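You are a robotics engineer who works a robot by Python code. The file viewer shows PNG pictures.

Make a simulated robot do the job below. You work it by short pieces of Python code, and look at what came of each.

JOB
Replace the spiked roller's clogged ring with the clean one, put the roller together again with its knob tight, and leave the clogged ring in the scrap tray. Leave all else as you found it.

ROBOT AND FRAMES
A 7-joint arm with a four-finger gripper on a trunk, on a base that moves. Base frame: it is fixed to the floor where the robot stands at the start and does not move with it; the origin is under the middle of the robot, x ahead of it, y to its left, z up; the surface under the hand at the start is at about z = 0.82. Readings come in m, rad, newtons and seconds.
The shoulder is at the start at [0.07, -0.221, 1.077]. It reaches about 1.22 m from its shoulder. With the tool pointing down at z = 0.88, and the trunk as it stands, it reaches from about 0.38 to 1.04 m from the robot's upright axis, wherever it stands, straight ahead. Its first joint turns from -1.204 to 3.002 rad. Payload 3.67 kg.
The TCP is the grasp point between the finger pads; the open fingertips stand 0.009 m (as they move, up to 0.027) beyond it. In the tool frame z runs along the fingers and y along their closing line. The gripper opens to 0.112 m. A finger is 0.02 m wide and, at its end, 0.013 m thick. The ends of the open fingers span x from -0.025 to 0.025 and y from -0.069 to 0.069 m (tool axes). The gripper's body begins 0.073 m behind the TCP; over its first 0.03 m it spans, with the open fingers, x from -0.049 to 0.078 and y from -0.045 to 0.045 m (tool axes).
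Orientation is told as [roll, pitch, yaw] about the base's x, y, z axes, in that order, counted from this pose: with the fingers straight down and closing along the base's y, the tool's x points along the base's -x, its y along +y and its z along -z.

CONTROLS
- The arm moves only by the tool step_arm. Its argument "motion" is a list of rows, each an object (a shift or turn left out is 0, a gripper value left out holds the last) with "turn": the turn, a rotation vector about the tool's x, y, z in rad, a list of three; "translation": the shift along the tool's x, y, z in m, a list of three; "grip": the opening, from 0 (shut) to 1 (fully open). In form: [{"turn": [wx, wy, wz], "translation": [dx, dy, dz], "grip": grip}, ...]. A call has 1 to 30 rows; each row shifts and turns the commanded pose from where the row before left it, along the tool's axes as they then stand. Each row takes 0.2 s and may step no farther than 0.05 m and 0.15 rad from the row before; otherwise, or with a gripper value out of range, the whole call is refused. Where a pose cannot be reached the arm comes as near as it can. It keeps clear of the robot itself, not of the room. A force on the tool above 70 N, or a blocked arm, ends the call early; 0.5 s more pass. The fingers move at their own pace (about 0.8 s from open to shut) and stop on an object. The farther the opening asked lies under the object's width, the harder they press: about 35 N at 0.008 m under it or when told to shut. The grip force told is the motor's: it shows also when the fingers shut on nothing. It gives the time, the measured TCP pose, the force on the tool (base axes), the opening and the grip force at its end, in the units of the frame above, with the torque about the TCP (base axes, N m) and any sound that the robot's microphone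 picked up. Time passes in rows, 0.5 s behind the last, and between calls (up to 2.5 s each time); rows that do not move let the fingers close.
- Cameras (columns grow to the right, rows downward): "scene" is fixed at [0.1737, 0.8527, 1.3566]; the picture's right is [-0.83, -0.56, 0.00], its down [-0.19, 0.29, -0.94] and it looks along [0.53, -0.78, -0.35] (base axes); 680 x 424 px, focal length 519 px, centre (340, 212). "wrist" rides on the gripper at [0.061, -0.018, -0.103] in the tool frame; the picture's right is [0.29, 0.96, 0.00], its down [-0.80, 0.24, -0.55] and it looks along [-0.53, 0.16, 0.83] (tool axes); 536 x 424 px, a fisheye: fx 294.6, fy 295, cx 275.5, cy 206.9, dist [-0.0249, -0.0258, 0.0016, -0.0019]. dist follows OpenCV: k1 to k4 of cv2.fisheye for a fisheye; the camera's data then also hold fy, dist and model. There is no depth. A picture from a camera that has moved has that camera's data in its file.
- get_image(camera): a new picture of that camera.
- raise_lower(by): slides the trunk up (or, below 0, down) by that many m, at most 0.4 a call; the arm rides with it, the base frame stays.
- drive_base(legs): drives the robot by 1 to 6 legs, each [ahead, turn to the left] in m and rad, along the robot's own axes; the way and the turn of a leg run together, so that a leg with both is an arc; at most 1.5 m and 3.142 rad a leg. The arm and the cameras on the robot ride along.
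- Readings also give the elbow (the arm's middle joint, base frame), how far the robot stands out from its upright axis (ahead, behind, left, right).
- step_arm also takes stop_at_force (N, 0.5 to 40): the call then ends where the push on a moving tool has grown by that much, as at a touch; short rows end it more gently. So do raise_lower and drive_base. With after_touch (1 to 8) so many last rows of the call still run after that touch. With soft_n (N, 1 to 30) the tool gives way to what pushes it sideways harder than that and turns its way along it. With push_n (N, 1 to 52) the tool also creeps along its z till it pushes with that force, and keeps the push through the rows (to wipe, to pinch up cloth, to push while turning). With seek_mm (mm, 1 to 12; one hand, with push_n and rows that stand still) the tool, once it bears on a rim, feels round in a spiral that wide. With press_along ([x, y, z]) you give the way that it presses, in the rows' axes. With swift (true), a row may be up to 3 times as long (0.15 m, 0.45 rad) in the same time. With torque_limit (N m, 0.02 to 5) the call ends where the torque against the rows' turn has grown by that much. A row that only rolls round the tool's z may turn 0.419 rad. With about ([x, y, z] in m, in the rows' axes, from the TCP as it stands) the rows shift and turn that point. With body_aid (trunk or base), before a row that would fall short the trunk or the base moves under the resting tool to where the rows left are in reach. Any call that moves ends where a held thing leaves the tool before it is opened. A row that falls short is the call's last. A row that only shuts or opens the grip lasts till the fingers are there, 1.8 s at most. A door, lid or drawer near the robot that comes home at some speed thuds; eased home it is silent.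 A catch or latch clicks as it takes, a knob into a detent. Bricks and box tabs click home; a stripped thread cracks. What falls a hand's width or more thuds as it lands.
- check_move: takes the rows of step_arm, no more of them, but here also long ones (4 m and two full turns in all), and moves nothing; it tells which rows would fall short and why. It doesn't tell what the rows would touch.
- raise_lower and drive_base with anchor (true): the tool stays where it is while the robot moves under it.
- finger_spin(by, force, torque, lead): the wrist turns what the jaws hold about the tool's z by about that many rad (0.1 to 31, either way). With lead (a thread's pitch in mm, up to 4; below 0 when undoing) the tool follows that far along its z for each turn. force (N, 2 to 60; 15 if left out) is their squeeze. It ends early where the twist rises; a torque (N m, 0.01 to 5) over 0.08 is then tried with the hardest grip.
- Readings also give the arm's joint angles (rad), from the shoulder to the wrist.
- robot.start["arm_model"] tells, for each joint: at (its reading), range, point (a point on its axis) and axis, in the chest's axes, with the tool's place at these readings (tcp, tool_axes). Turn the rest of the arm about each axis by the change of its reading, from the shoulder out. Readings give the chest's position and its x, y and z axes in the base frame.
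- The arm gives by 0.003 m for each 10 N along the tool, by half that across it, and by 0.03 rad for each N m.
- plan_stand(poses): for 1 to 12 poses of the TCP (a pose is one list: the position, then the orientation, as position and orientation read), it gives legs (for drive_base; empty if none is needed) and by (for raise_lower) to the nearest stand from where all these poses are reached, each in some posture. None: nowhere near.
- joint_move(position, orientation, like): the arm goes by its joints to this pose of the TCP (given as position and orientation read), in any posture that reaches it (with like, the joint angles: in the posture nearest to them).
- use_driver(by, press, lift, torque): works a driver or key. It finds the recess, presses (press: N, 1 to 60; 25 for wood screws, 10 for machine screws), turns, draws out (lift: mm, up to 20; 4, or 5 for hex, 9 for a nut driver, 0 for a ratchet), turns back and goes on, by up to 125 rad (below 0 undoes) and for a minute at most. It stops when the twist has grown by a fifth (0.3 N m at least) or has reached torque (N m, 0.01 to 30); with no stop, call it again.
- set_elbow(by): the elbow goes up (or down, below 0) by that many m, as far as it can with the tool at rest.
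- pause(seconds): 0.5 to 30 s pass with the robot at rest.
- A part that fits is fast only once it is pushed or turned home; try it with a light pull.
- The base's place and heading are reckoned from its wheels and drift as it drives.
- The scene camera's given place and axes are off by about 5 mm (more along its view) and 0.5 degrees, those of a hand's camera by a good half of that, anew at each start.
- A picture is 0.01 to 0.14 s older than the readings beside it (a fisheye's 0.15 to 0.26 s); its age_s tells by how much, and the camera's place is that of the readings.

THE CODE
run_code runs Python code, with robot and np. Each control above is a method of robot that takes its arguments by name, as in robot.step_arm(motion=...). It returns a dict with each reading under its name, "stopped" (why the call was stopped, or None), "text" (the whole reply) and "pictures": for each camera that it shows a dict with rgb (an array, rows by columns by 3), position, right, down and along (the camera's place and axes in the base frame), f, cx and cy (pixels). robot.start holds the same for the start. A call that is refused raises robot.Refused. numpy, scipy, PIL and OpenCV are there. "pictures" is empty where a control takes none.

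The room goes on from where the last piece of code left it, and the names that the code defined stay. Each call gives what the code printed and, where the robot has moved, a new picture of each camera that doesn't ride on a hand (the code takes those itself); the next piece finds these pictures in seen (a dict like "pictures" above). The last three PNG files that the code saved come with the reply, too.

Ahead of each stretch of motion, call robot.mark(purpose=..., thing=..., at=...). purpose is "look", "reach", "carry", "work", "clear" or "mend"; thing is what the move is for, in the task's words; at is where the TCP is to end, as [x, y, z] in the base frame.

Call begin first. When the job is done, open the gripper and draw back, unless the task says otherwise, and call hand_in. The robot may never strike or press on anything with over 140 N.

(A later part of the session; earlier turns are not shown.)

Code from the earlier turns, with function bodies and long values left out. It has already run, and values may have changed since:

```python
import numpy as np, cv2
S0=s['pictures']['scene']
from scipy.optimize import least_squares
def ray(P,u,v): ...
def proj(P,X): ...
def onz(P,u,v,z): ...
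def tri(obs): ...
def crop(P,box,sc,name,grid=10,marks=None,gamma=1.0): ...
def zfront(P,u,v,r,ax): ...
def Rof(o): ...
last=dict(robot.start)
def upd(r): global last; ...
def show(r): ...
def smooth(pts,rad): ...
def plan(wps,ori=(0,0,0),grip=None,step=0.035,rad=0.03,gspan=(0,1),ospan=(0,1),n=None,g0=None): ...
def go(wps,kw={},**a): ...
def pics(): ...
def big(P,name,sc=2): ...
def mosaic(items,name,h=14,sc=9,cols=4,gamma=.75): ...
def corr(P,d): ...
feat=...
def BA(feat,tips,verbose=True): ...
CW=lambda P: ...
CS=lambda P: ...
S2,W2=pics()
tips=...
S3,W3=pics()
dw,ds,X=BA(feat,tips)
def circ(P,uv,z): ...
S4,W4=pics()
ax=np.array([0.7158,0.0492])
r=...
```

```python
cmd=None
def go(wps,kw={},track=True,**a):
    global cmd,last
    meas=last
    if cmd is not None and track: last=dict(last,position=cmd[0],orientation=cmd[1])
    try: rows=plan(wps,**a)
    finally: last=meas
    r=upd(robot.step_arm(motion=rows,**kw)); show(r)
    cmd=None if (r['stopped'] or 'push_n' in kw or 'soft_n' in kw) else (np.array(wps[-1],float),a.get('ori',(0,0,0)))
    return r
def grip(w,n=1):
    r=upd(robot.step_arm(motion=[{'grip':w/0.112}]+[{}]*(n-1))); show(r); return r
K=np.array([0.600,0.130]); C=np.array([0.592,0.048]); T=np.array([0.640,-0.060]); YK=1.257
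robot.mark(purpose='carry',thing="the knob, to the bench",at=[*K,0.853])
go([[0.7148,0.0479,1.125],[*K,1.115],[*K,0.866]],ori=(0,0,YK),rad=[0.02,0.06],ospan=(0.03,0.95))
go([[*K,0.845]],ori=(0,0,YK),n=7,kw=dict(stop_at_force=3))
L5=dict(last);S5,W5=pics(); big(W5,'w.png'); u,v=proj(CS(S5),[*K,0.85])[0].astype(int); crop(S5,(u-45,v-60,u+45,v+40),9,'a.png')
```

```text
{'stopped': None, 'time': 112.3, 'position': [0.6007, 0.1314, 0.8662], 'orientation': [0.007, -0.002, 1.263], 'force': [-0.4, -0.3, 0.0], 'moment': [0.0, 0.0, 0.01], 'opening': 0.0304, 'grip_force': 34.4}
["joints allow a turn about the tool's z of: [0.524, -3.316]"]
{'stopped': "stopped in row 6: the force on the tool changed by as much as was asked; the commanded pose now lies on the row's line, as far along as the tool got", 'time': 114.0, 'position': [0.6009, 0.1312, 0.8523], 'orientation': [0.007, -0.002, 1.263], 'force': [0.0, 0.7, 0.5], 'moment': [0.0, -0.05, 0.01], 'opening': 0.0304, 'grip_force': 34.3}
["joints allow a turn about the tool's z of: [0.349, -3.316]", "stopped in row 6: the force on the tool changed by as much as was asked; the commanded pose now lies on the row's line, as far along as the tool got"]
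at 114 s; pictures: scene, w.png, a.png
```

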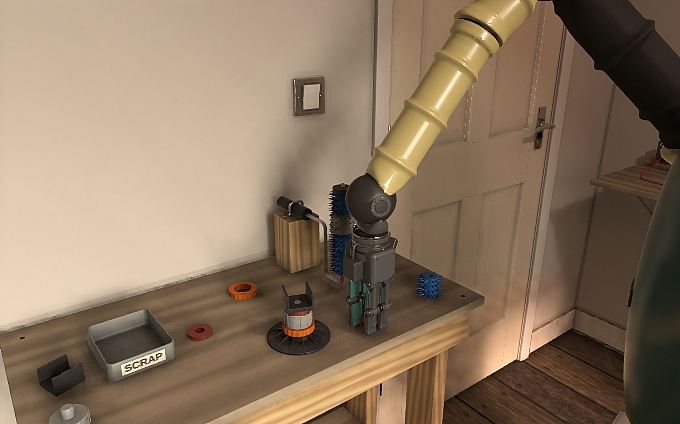

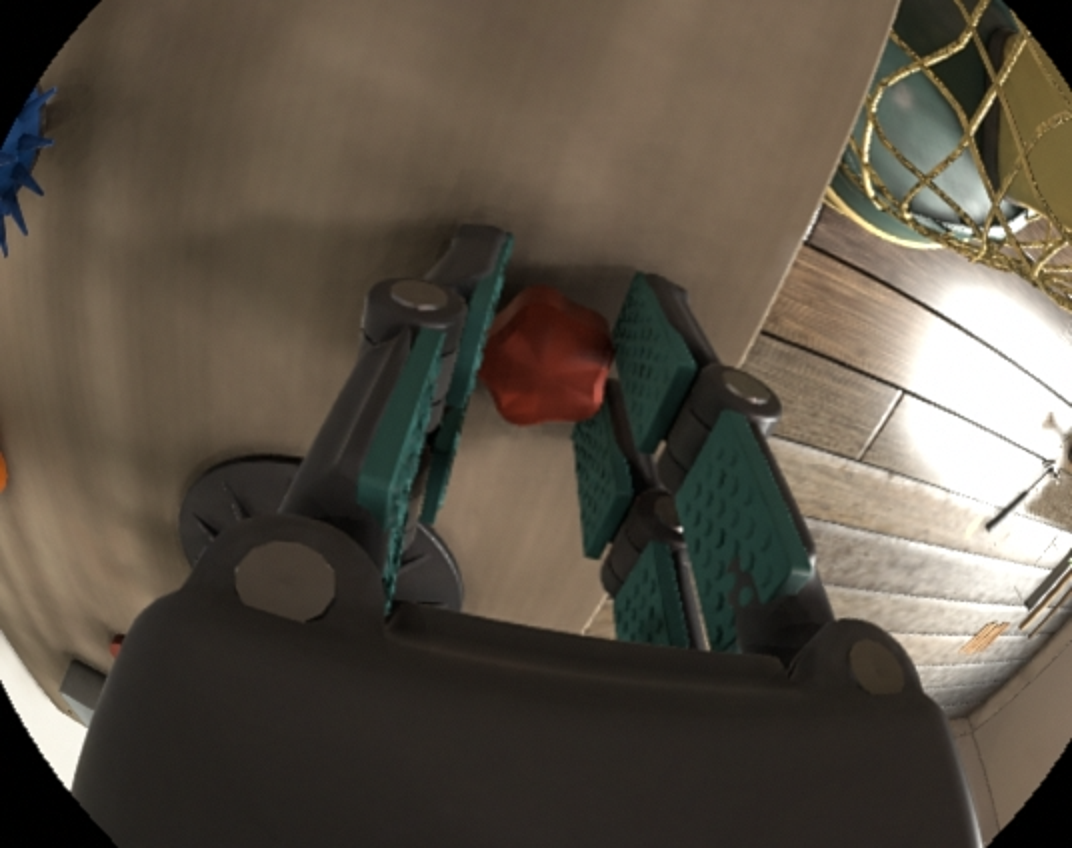

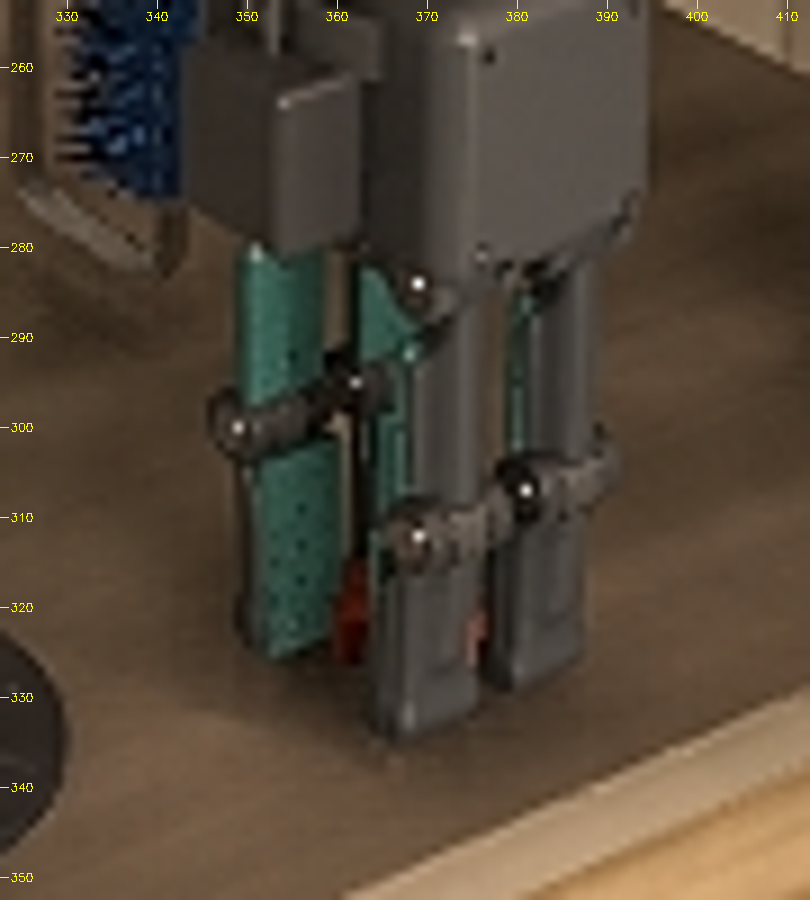

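```python
Kset=dict(last)
robot.mark(purpose='clear',thing="the knob",at=[*K,0.89])
grip(0.054)
S5b,W5b=pics(); L5b=dict(last)
A=np.array([0.7157,0.0492])
robot.mark(purpose='reach',thing="the roller's end cap",at=[*A,1.073])
go([[0.6009,0.1312,1.125],[*A,1.125],[*A,1.073]],rad=[0.07,0.03],ospan=(0.12,0.85))
L6=dict(last);S6,W6=pics(); big(W6,'w.png'); crop(S6,(300,120,400,350),5,'a.png'); crop(W6,(205,110,355,250),7,'b.png',gamma=.6)
```

```text
{'stopped': None, 'time': 114.5, 'position': [0.601, 0.1311, 0.852], 'orientation': [0.007, -0.002, 1.263], 'force': [-0.2, 0.6, 0.2], 'moment': [0.01, 0.0, 0.03], 'opening': 0.0537, 'grip_force': 0.1}
['mean force: [0.38, -0.05, 0.57]', "joints allow a turn about the tool's z of: [0.349, -3.316]"]
{'stopped': None, 'time': 118.6, 'position': [0.7155, 0.0485, 1.0733], 'orientation': [-0.005, -0.005, -0.005], 'force': [-0.1, 0.3, -1.1], 'moment': [0.0, 0.01, 0.01], 'opening': 0.0537, 'grip_force': 0.0}
["joints allow a turn about the tool's z of: [0.524, -4.189]"]
at 119 s; pictures: scene, w.png, a.png, b.png
```

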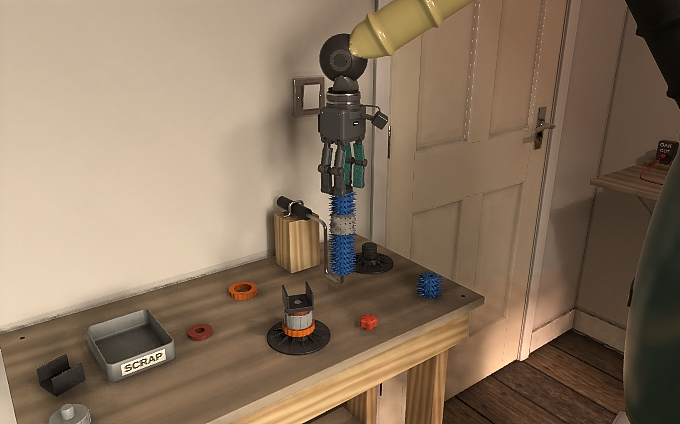

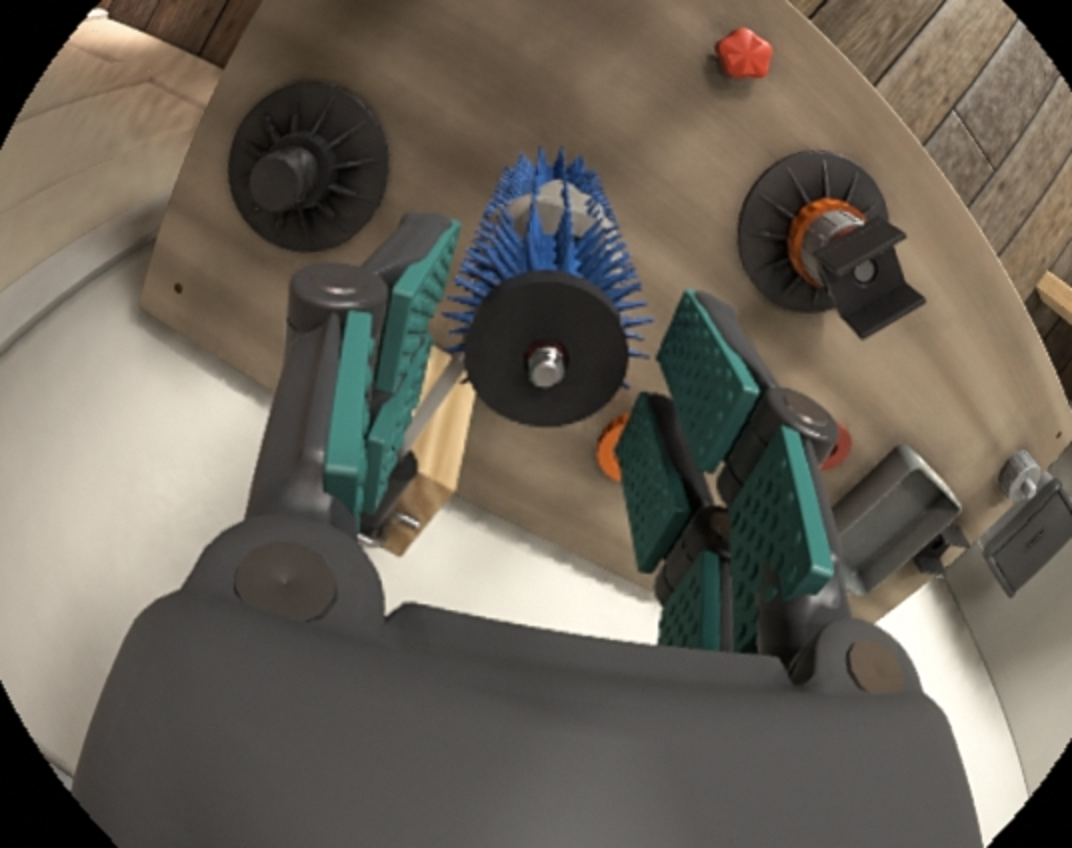

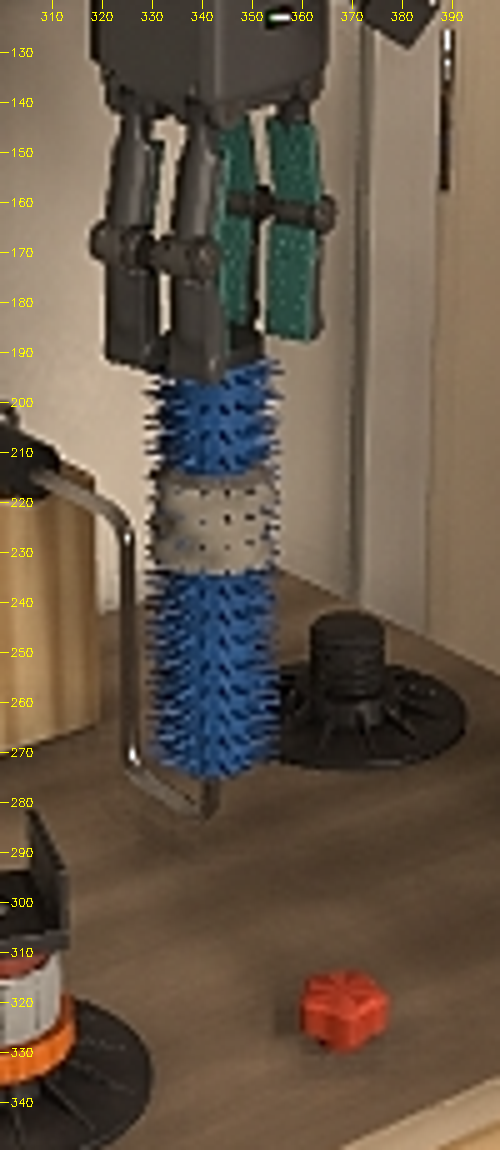

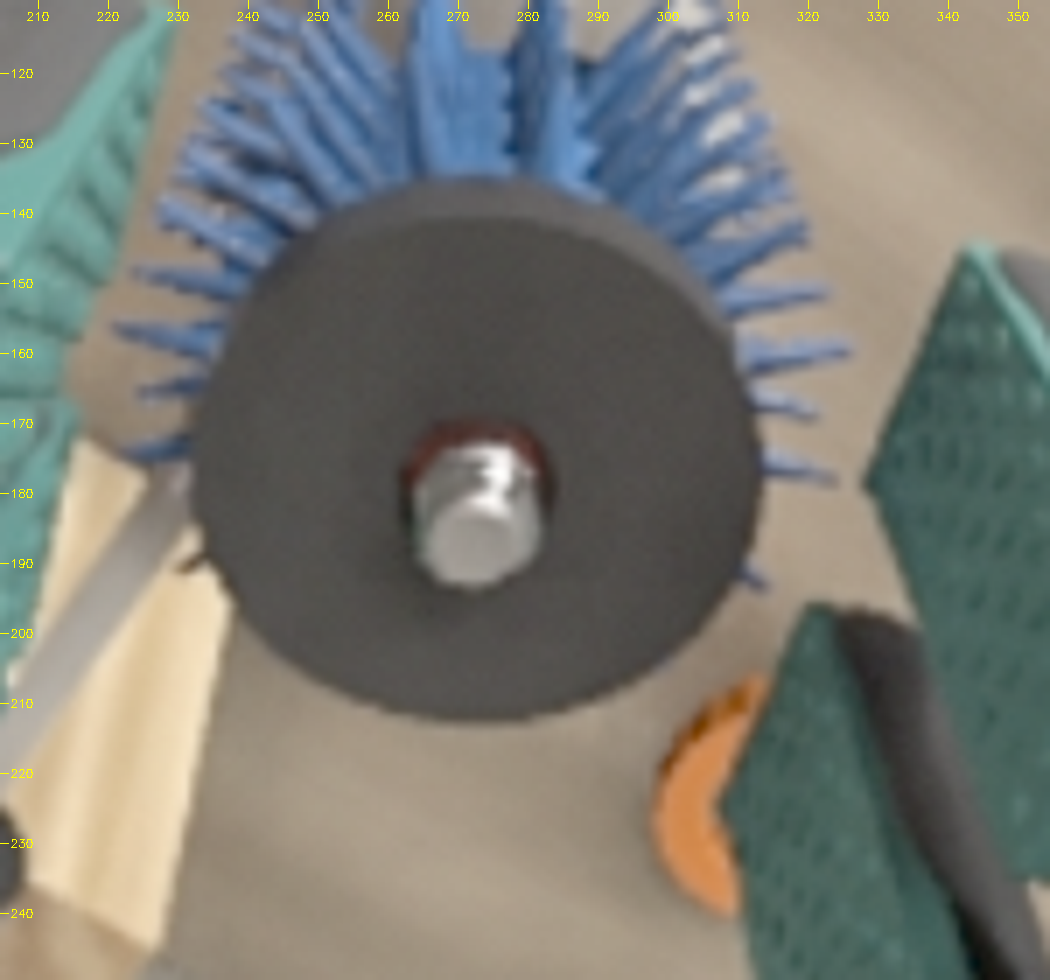

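```python
def intool(L,X): return (Rof(L['orientation']).T@(np.array(X)-L['position'])).round(4)
capuv=[(231.7,177),(236,159),(250,145.5),(272.5,140.3),(295,145.5),(309,159),(313.6,177),(309.5,193),(297,206),(273,212.7),(250,207.5),(237,194)]
for z in (1.053,1.054,1.055):
    c,e=circ(CW(W6),capuv,z); print(z,c,e,intool(L6,[c[0],c[1],z]))
for z in (1.060,1.061,1.062,1.063): print(onz(CW(W6),272.3,187.5,z).round(4), circ(CW(W6),[(265,187),(272.3,181.5),(279.7,187.3),(272.3,193.5)],z))
print(circ(CW(W6),[(262,179),(273,169.5),(283.7,179),(265,172.5),(281,172.5)],1.054))
print(onz(CW(W6),372,26,0.8405), onz(CS(S6),368.3,317.5,0.8405))
```

```text
1.053 [0.7159 0.0498 0.0199] 0.0004 [-0.0003  0.0014  0.0203]
1.054 [0.7154 0.0496 0.0198] 0.0004 [0.0002 0.0012 0.0193]
1.055 [0.7149 0.0495 0.0196] 0.0004 [0.0007 0.0011 0.0183]
[0.7166 0.05   1.06  ] (array([0.7167, 0.05  , 0.0033]), np.float64(0.0001))
[0.7161 0.0498 1.061 ] (array([0.7161, 0.0498, 0.0033]), np.float64(0.0001))
[0.7155 0.0497 1.062 ] (array([0.7155, 0.0497, 0.0032]), np.float64(0.0001))
[0.715  0.0495 1.063 ] (array([0.715 , 0.0495, 0.0032]), np.float64(0.0001))
(array([0.7155, 0.0499, 0.0052]), np.float64(0.0001))
[0.60197048 0.12915733 0.8405    ] [0.60202408 0.128483   0.8405    ]
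at 119 s; pictures: none, as the robot has not moved
```

```python
def fix(pos,ori=(0,0,0),**a):
    # step by the measured error, and keep the tracked pose at the target
    return go([pos],ori=ori,track=False,**a)
A=np.array([0.7155,0.0497])
fix([*A,1.073],grip=0.044,n=2)
grip(0.033)
L7=dict(last);S7,W7=pics()
robot.mark(purpose='carry',thing="the end cap, to the bench",at=[*C,0.848])
if 0.035<last['opening']<0.042:
    go([[*A,1.103]],step=0.012,kw=dict(stop_at_force=12))
L8=dict(last);S8,W8=pics(); crop(W7,(205,110,355,250),7,'a.png',gamma=.6); crop(W8,(205,110,355,250),7,'b.png',gamma=.6); crop(S8,(300,120,390,240),8,'c.png')
```

```text
{'stopped': None, 'time': 119.4, 'position': [0.7151, 0.0501, 1.0729], 'orientation': [0.003, -0.002, 0.004], 'force': [0.2, 0.2, 0.2], 'moment': [0.0, -0.02, 0.0], 'opening': 0.0441, 'grip_force': 0.1}
["joints allow a turn about the tool's z of: [0.524, -4.189]"]
{'stopped': None, 'time': 120.0, 'position': [0.7136, 0.0504, 1.0743], 'orientation': [0.003, -0.002, 0.004], 'force': [1.3, -3.2, 1.0], 'moment': [-0.02, -0.07, -0.01], 'opening': 0.038, 'grip_force': 17.3}
['mean force: [0.19, -1.15, 0.41]', "joints allow a turn about the tool's z of: [0.524, -4.189]"]
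{'stopped': None, 'time': 121.6, 'position': [0.7131, 0.0502, 1.1032], 'orientation': [0.003, 0.0, 0.004], 'force': [-0.7, -0.8, 0.1], 'moment': [0.01, 0.05, -0.05], 'opening': 0.038, 'grip_force': 17.0}
["joints allow a turn about the tool's z of: [0.698, -4.189]"]
at 122 s; pictures: scene, a.png, b.png, c.png
```

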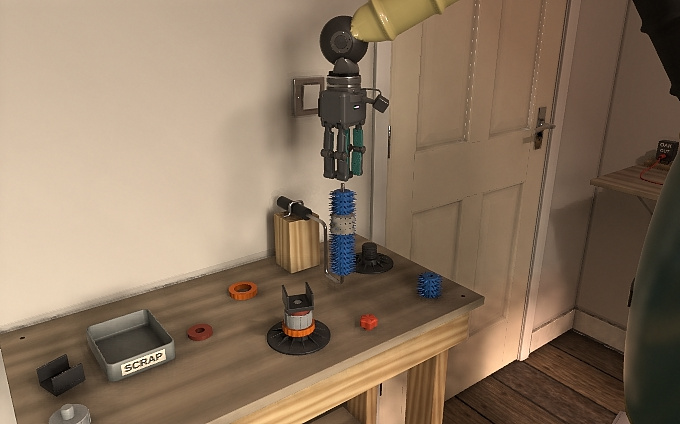

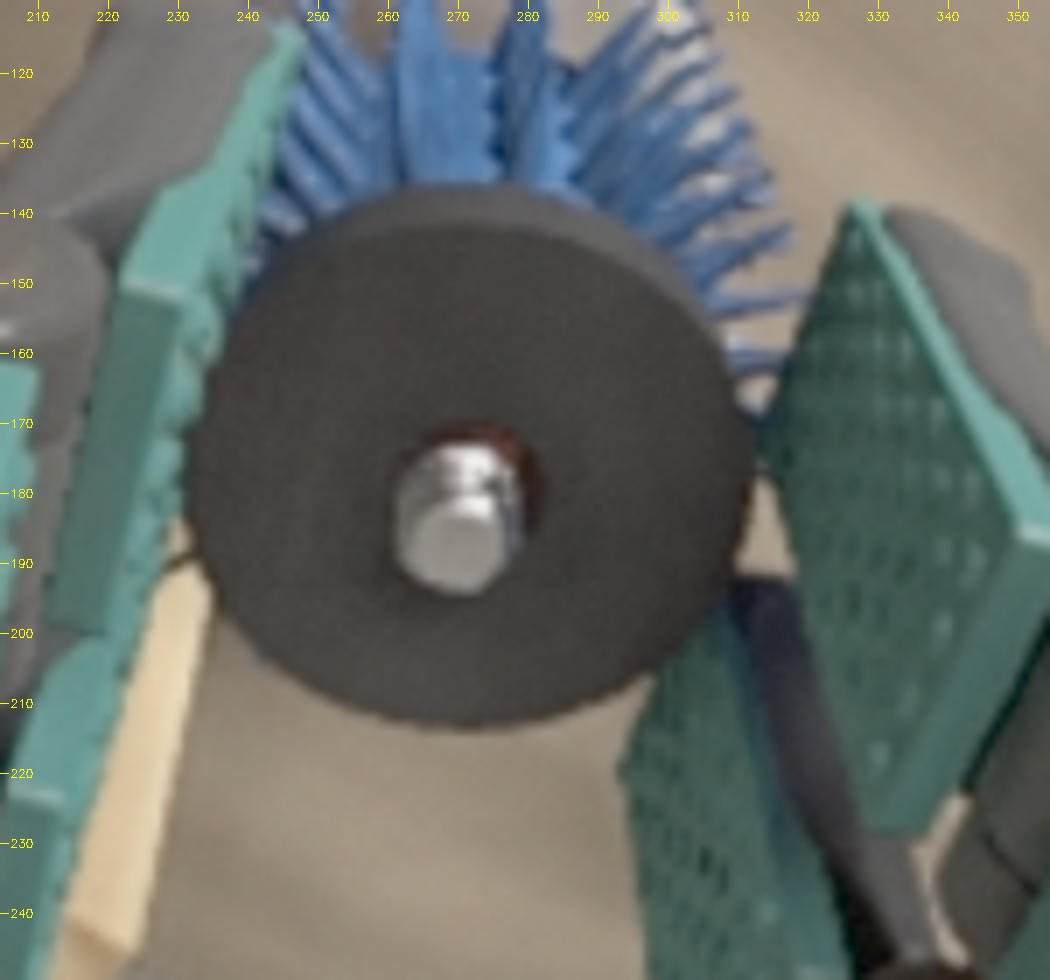

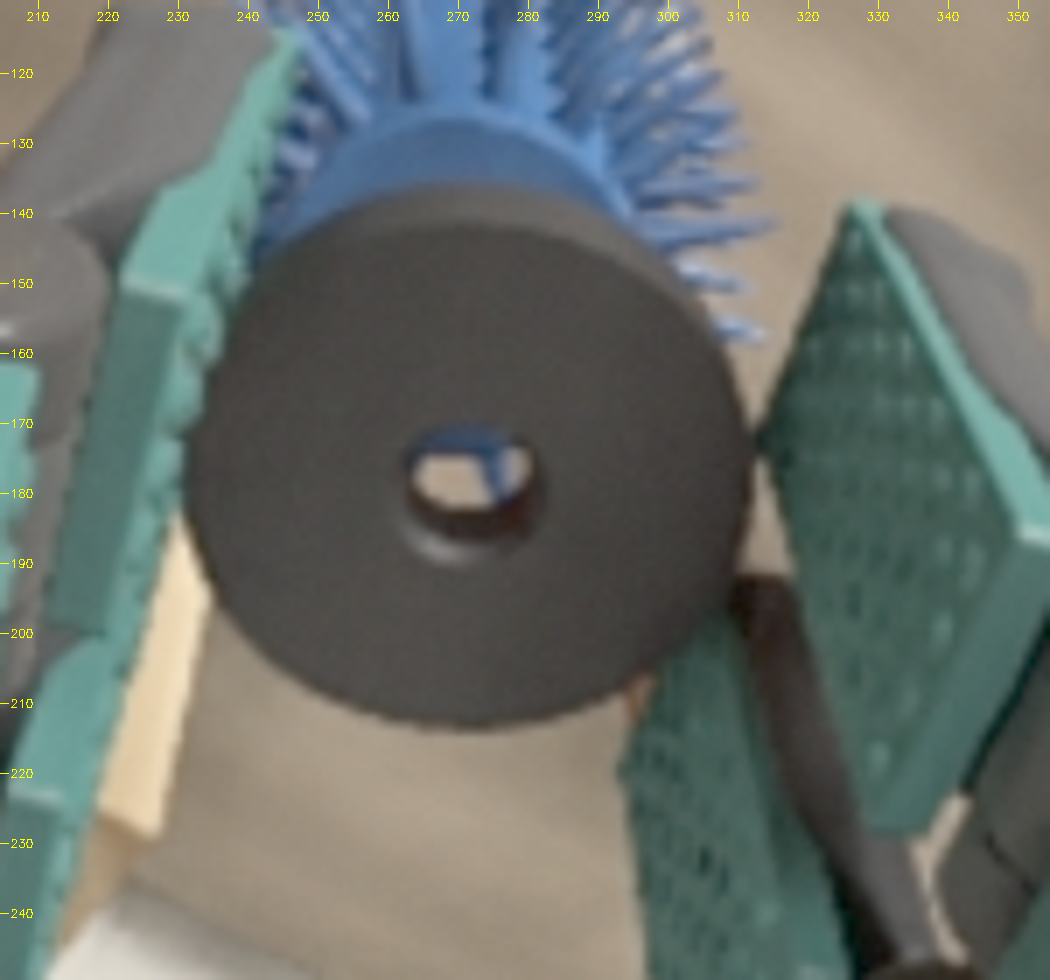

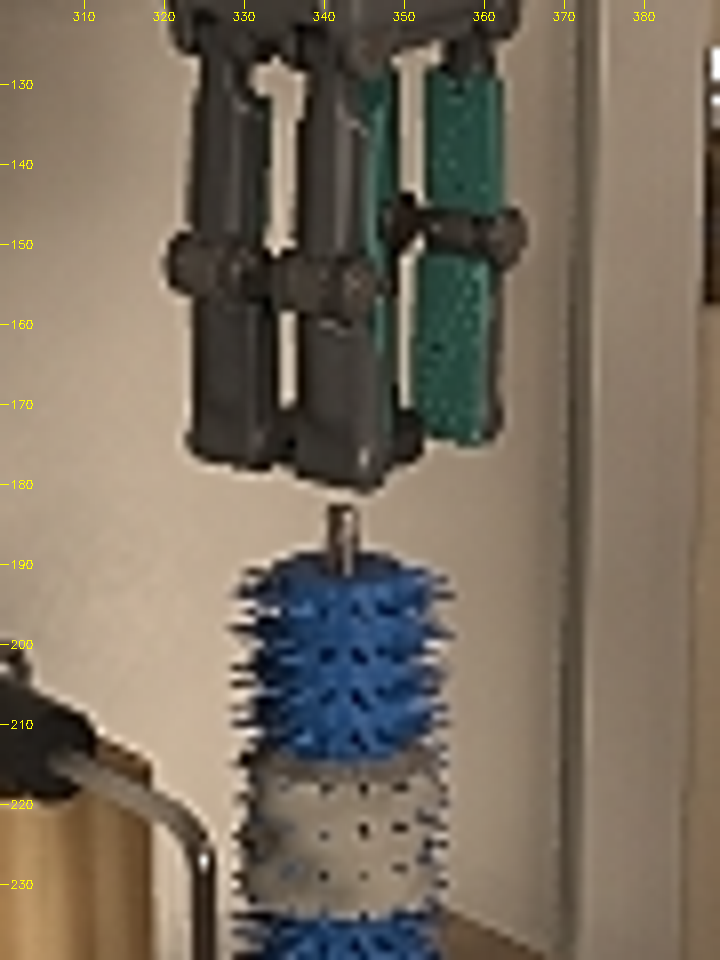

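```python
robot.mark(purpose='carry',thing="the end cap, to the bench",at=[*C,0.848])
go([[*C,1.103],[*C,0.860]],rad=0.055)
go([[*C,0.842]],n=7,kw=dict(stop_at_force=3))
Cset=dict(last);S9,W9=pics(); big(W9,'w.png')
```

```text
{'stopped': None, 'time': 124.6, 'position': [0.5907, 0.0506, 0.8605], 'orientation': [0.003, -0.002, 0.004], 'force': [1.1, -0.4, -0.1], 'moment': [0.01, 0.0, -0.04], 'opening': 0.038, 'grip_force': 17.5}
["joints allow a turn about the tool's z of: [0.0, -4.538]"]
{'stopped': "stopped in row 7: the force on the tool changed by as much as was asked; the commanded pose now lies on the row's line, as far along as the tool got", 'time': 126.5, 'position': [0.5924, 0.0497, 0.8479], 'orientation': [0.003, 0.0, 0.004], 'force': [-0.8, -1.2, 1.0], 'moment': [0.02, 0.04, 0.02], 'opening': 0.038, 'grip_force': 17.4}
["joints allow a turn about the tool's z of: [0.0, -4.538]", "stopped in row 7: the force on the tool changed by as much as was asked; the commanded pose now lies on the row's line, as far along as the tool got"]
at 126 s; pictures: scene, w.png
```

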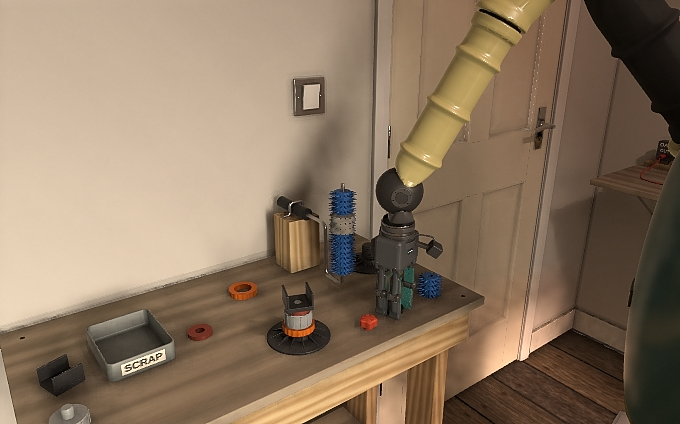

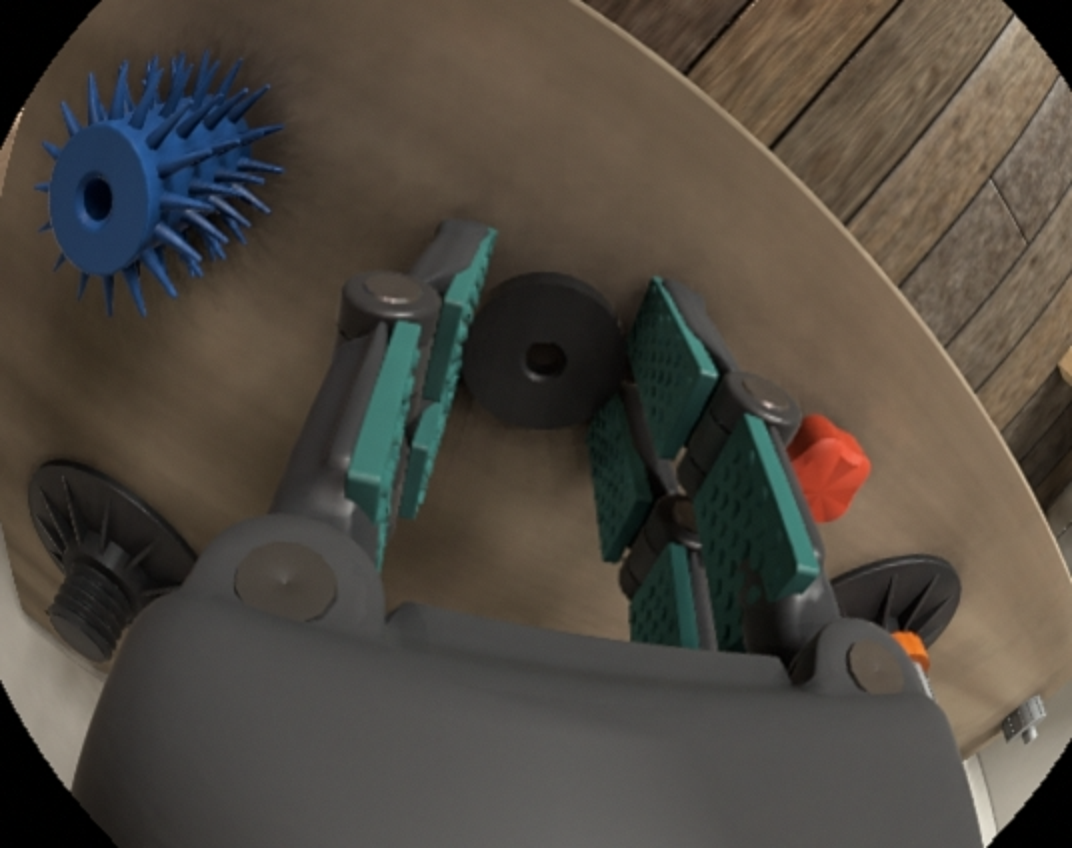

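```python
robot.mark(purpose='clear',thing="the end cap",at=[*C,0.89])
grip(0.054)
S9b,W9b=pics(); L9b=dict(last)
A=np.array([0.7155,0.0495])
robot.mark(purpose='reach',thing="the top blue ring",at=[*A,1.041])
go([[*C,1.112],[*A,1.112],[*A,1.041]],rad=[0.06,0.03],grip=0.074,gspan=(0.15,0.6))
L10=dict(last);S10,W10=pics(); big(W10,'w.png'); crop(S10,(300,120,420,350),5,'a.png'); crop(W10,(195,130,365,280),6,'b.png',gamma=.6)
```

```text
{'stopped': None, 'time': 127.0, 'position': [0.5926, 0.0496, 0.8477], 'orientation': [0.003, 0.0, 0.004], 'force': [0.2, 0.3, -1.3], 'moment': [-0.02, -0.01, 0.01], 'opening': 0.0537, 'grip_force': 0.5}
['mean force: [-0.08, 0.09, 0.47]', "joints allow a turn about the tool's z of: [0.0, -4.538]"]
{'stopped': None, 'time': 130.6, 'position': [0.7135, 0.0485, 1.0412], 'orientation': [0.002, 0.0, -0.002], 'force': [0.0, 0.8, -0.2], 'moment': [-0.01, 0.04, 0.0], 'opening': 0.0735, 'grip_force': 0.0}
["joints allow a turn about the tool's z of: [0.698, -4.189]"]
at 131 s; pictures: scene, w.png, a.png, b.png
```

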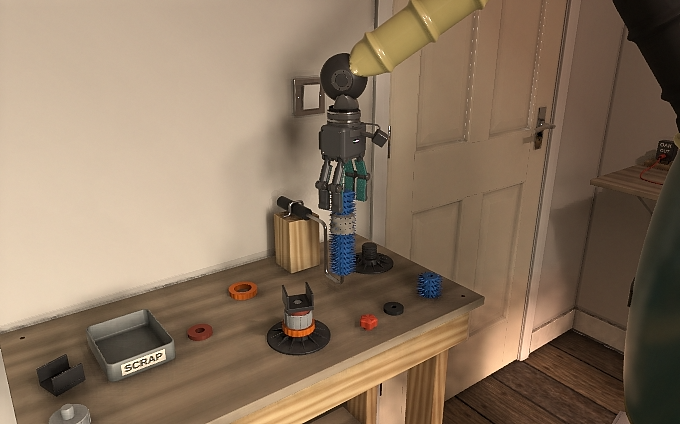

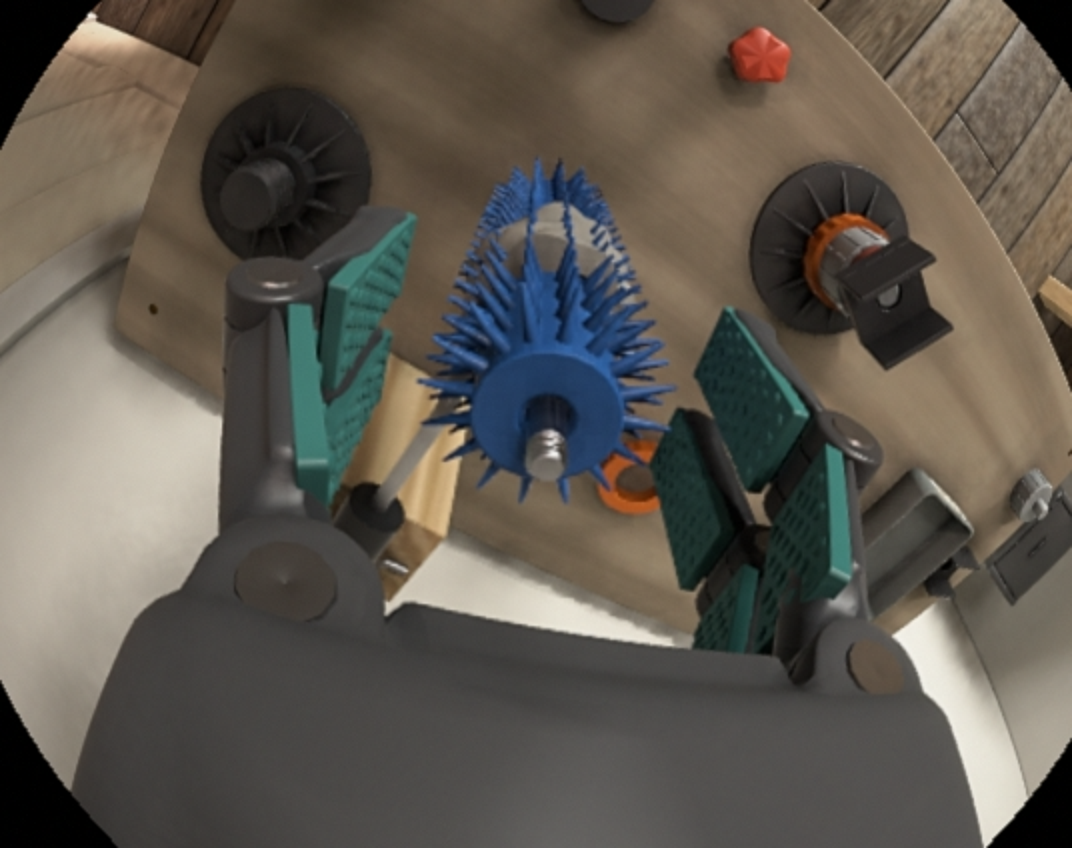

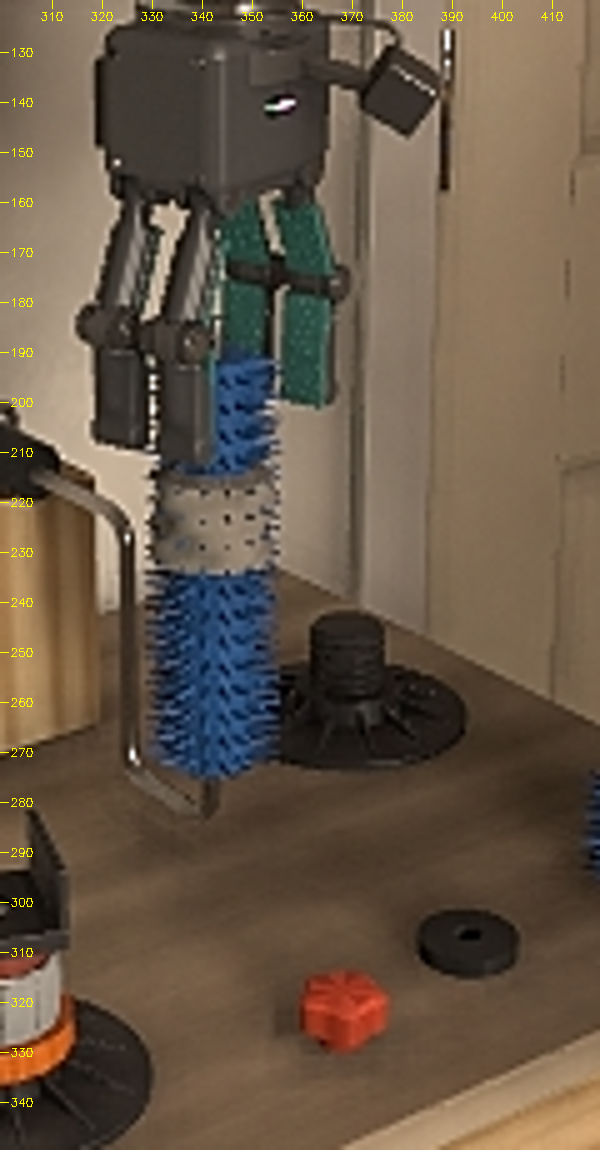

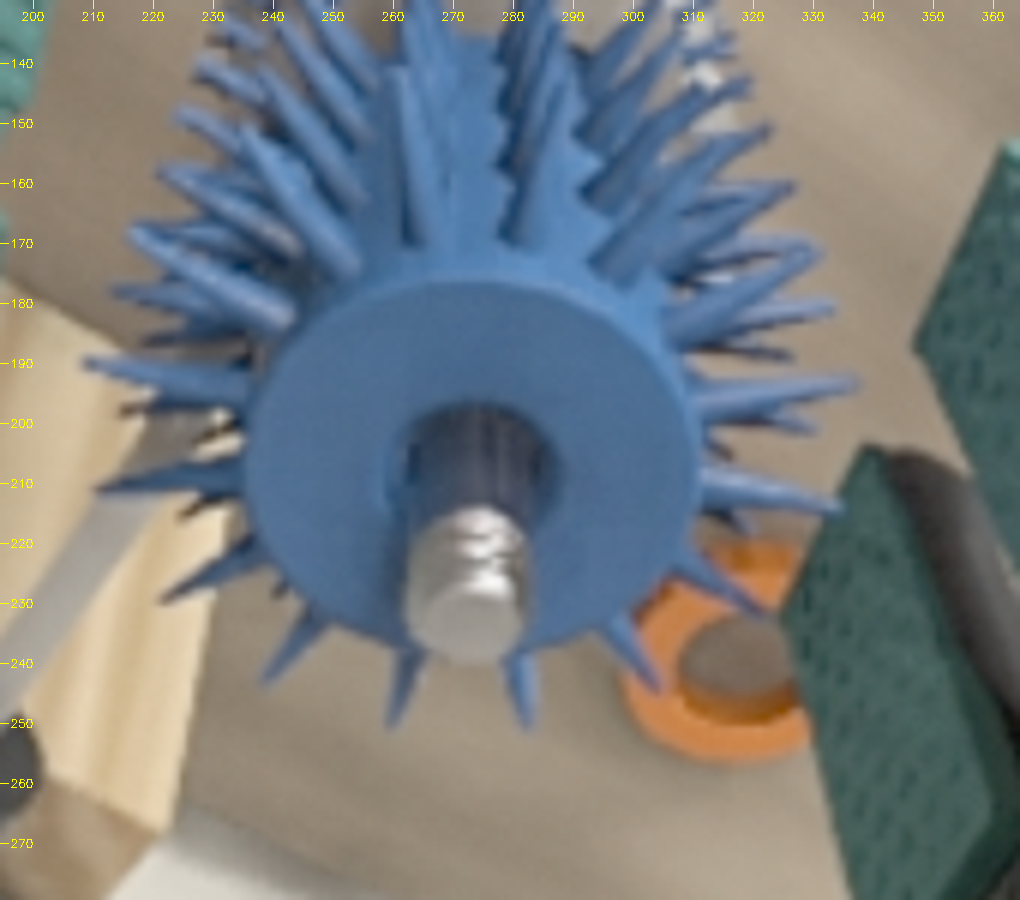

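```python
uv=[(235.5,207),(240,191),(254,180),(273,176),(292,180),(306,191),(311,207),(307,223),(295,233),(251,233),(239,222)]
for z in (1.0445,1.0455,1.0465):
    c,e=circ(CW(W10),uv,z); print(z,c,e,intool(L10,[c[0],c[1],z]))
for z in (1.061,1.062,1.063): 
    p=onz(CW(W10),272.3,232.8,z);print(p.round(4),intool(L10,p))
print(circ(CW(W10),[(208,190),(210.5,211),(221,230),(238,244),(259.5,251),(283,251.5),(304.5,245),(322,232),(335,215),(337.5,193.5),(331,171),(216,168)],1.0425))
print(circ(CW(W10),[(258.5,209),(273,196),(288,209),(262,200),(284,200)],1.0455))
```

```text
1.0445 [0.7156 0.0501 0.0156] 0.0003 [-0.0021  0.0016 -0.0033]
1.0455 [0.715  0.0499 0.0154] 0.0002 [-0.0015  0.0014 -0.0043]
1.0465 [0.7143 0.0497 0.0153] 0.0002 [-0.0008  0.0012 -0.0053]
[0.7146 0.0494 1.061 ] [-0.0011  0.001  -0.0198]
[0.7138 0.0492 1.062 ] [-0.0003  0.0008 -0.0208]
[0.713 0.049 1.063] [ 0.0005  0.0005 -0.0218]
(array([0.7139, 0.0493, 0.027 ]), np.float64(0.0004))
(array([0.7145, 0.0497, 0.006 ]), np.float64(0.0001))
at 131 s; pictures: none, as the robot has not moved
```

```python
fix([0.7147,0.0495,1.041],grip=0.060,n=2)
grip(0.046)
L11=dict(last);S11,W11=pics(); crop(W11,(195,130,365,280),6,'a.png',gamma=.6)
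```

```text
{'stopped': None, 'time': 131.5, 'position': [0.7151, 0.0496, 1.0395], 'orientation': [0.002, 0.0, -0.002], 'force': [0.2, -0.6, -0.1], 'moment': [-0.02, -0.02, -0.01], 'opening': 0.0596, 'grip_force': 0.0}
["joints allow a turn about the tool's z of: [0.698, -4.189]"]
{'stopped': None, 'time': 132.5, 'position': [0.7151, 0.0497, 1.0395], 'orientation': [0.002, 0.0, -0.002], 'force': [0.7, -1.2, 0.3], 'moment': [0.0, 0.0, 0.0], 'opening': 0.0525, 'grip_force': 20.5}
['mean force: [0.32, -0.28, 0.29]', "joints allow a turn about the tool's z of: [0.698, -4.189]"]
at 133 s; pictures: scene, a.png
```

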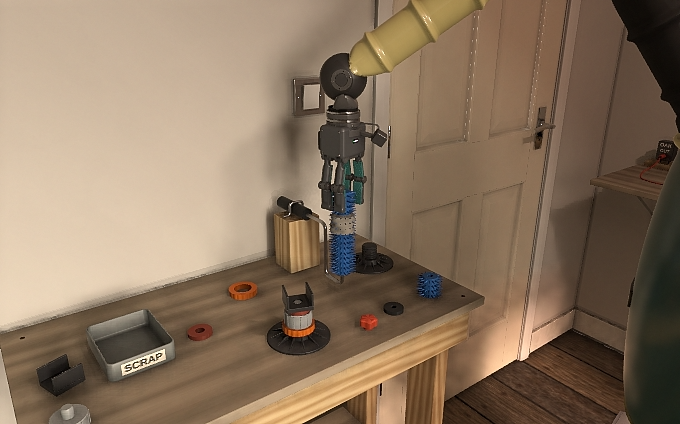

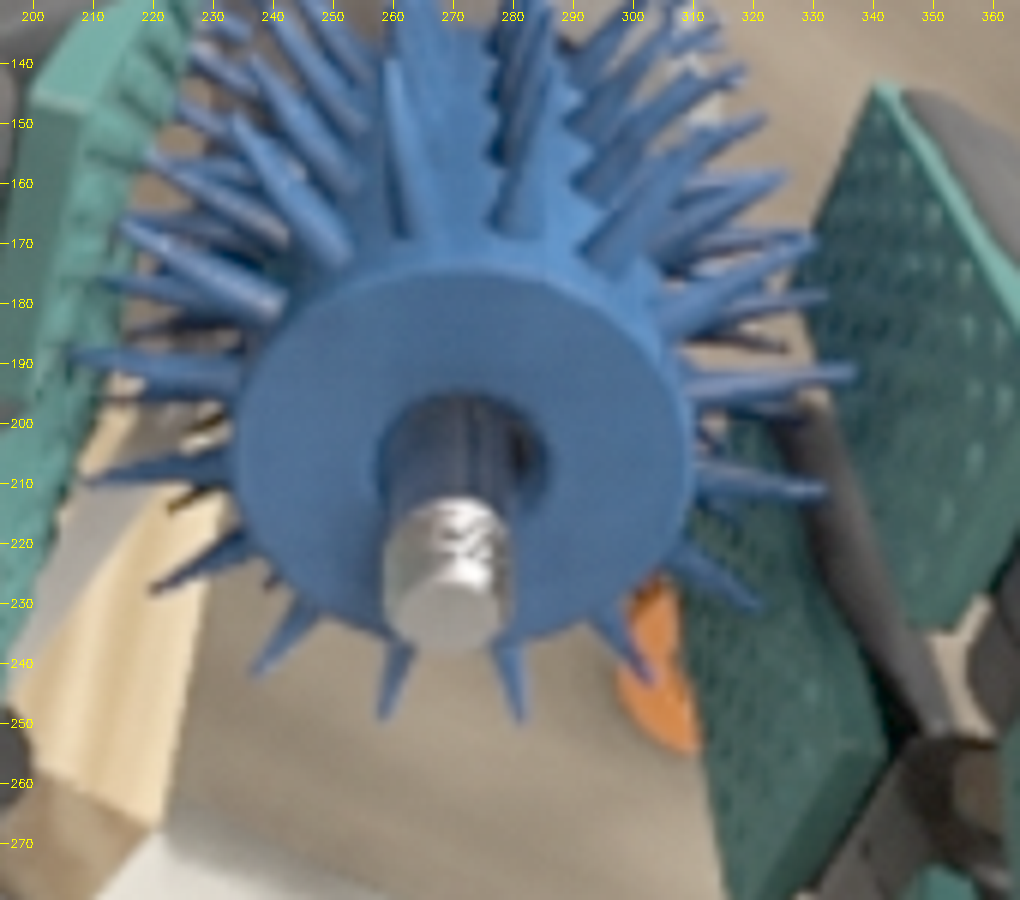

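```python
robot.mark(purpose='carry',thing="the top blue ring, to the bench",at=[*T,0.858])
r=go([[0.7147,0.0491,1.114]],step=0.015)
L12=dict(last);S12,W12=pics(); crop(W12,(195,130,365,280),6,'a.png',gamma=.6); crop(S12,(300,120,390,240),8,'c.png')
```

```text
{'stopped': None, 'time': 134.3, 'position': [0.7136, 0.0494, 1.1139], 'orientation': [0.002, 0.0, -0.002], 'force': [-0.4, 0.8, 0.1], 'moment': [0.0, -0.03, 0.01], 'opening': 0.0525, 'grip_force': 20.9}
["joints allow a turn about the tool's z of: [0.698, -4.189]"]
at 134 s; pictures: scene, a.png, c.png
```

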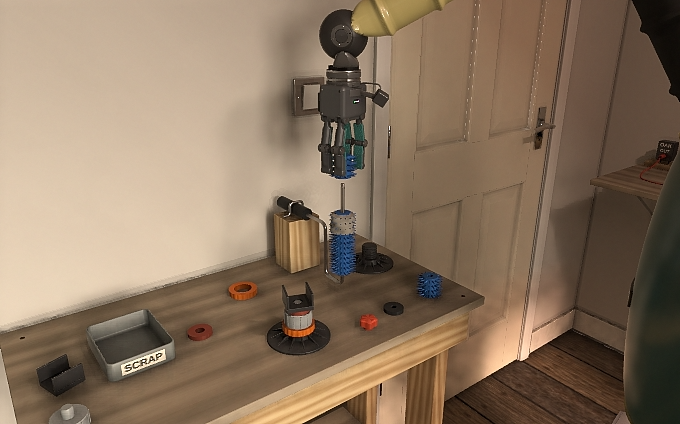

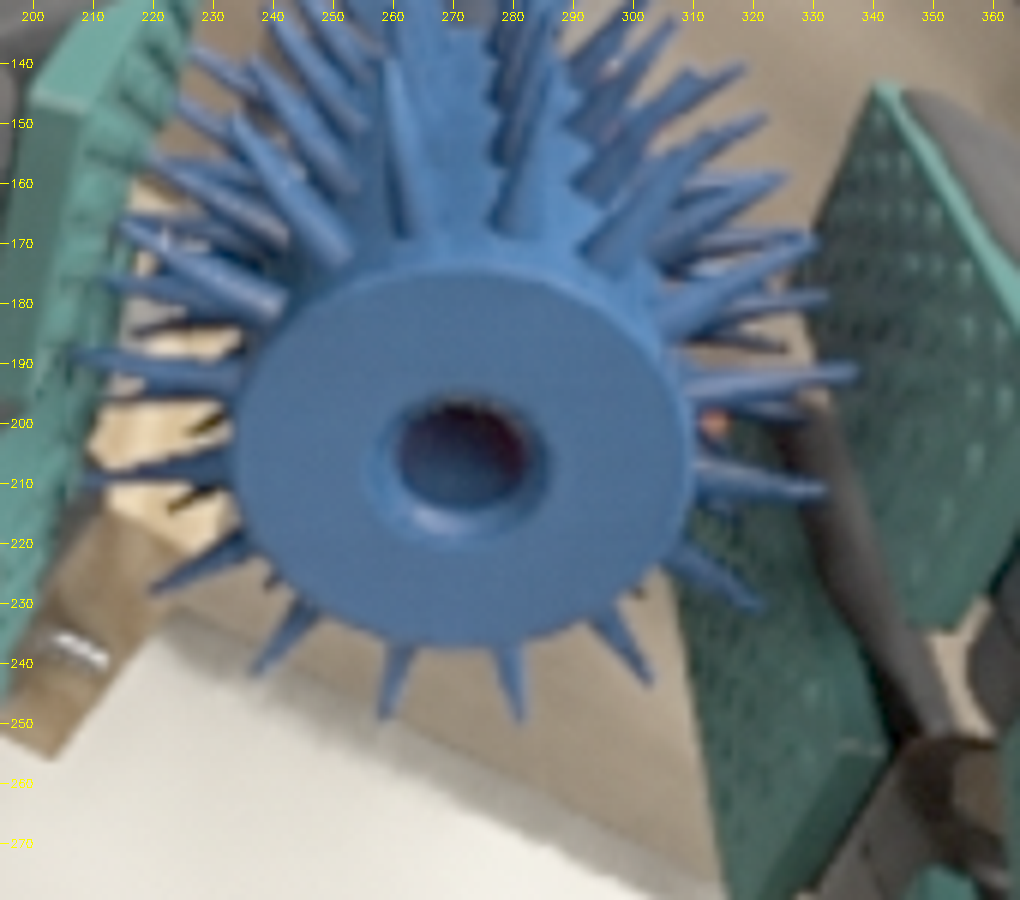

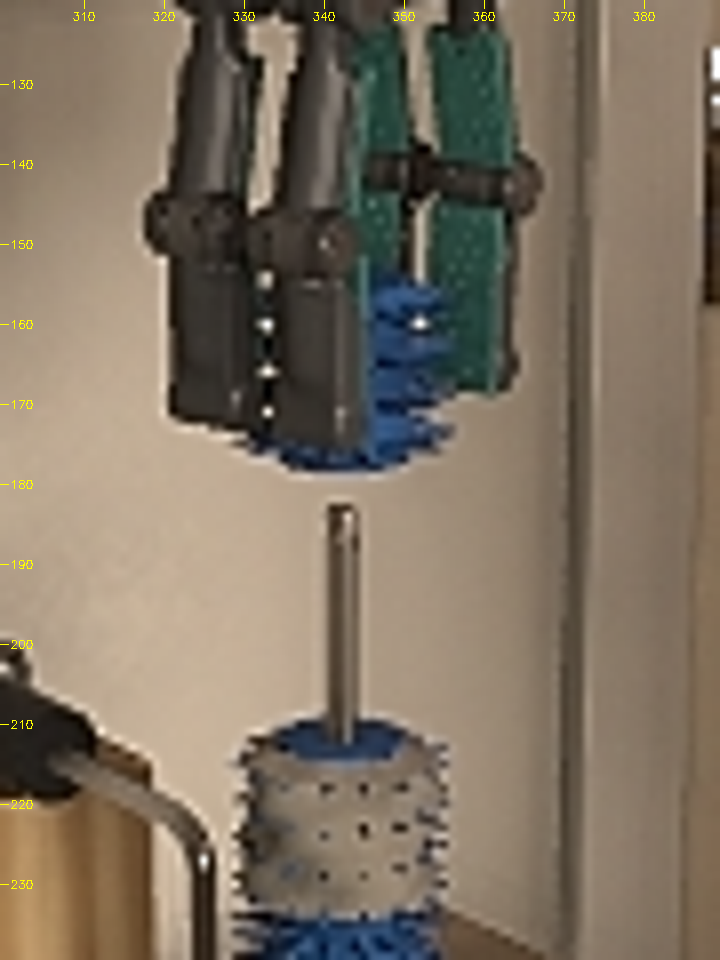

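```python
go([[*T,1.114],[*T,0.869]],rad=0.055)
go([[*T,0.851]],n=7,kw=dict(stop_at_force=3))
Tset=dict(last);S13,W13=pics(); big(W13,'w.png')
```

```text
{'stopped': None, 'time': 137.6, 'position': [0.6402, -0.0597, 0.8698], 'orientation': [0.002, 0.0, -0.002], 'force': [-0.8, -0.3, -0.6], 'moment': [-0.01, 0.0, -0.02], 'opening': 0.0525, 'grip_force': 20.5}
["joints allow a turn about the tool's z of: [1.047, -4.189]"]
{'stopped': "stopped in row 6: the force on the tool changed by as much as was asked; the commanded pose now lies on the row's line, as far along as the tool got", 'time': 139.2, 'position': [0.6399, -0.0596, 0.8589], 'orientation': [0.002, 0.0, -0.002], 'force': [-1.0, -0.4, 0.3], 'moment': [0.01, 0.04, -0.01], 'opening': 0.0525, 'grip_force': 21.2}
["joints allow a turn about the tool's z of: [0.873, -4.189]", "stopped in row 6: the force on the tool changed by as much as was asked; the commanded pose now lies on the row's line, as far along as the tool got"]
at 139 s; pictures: scene, w.png
```

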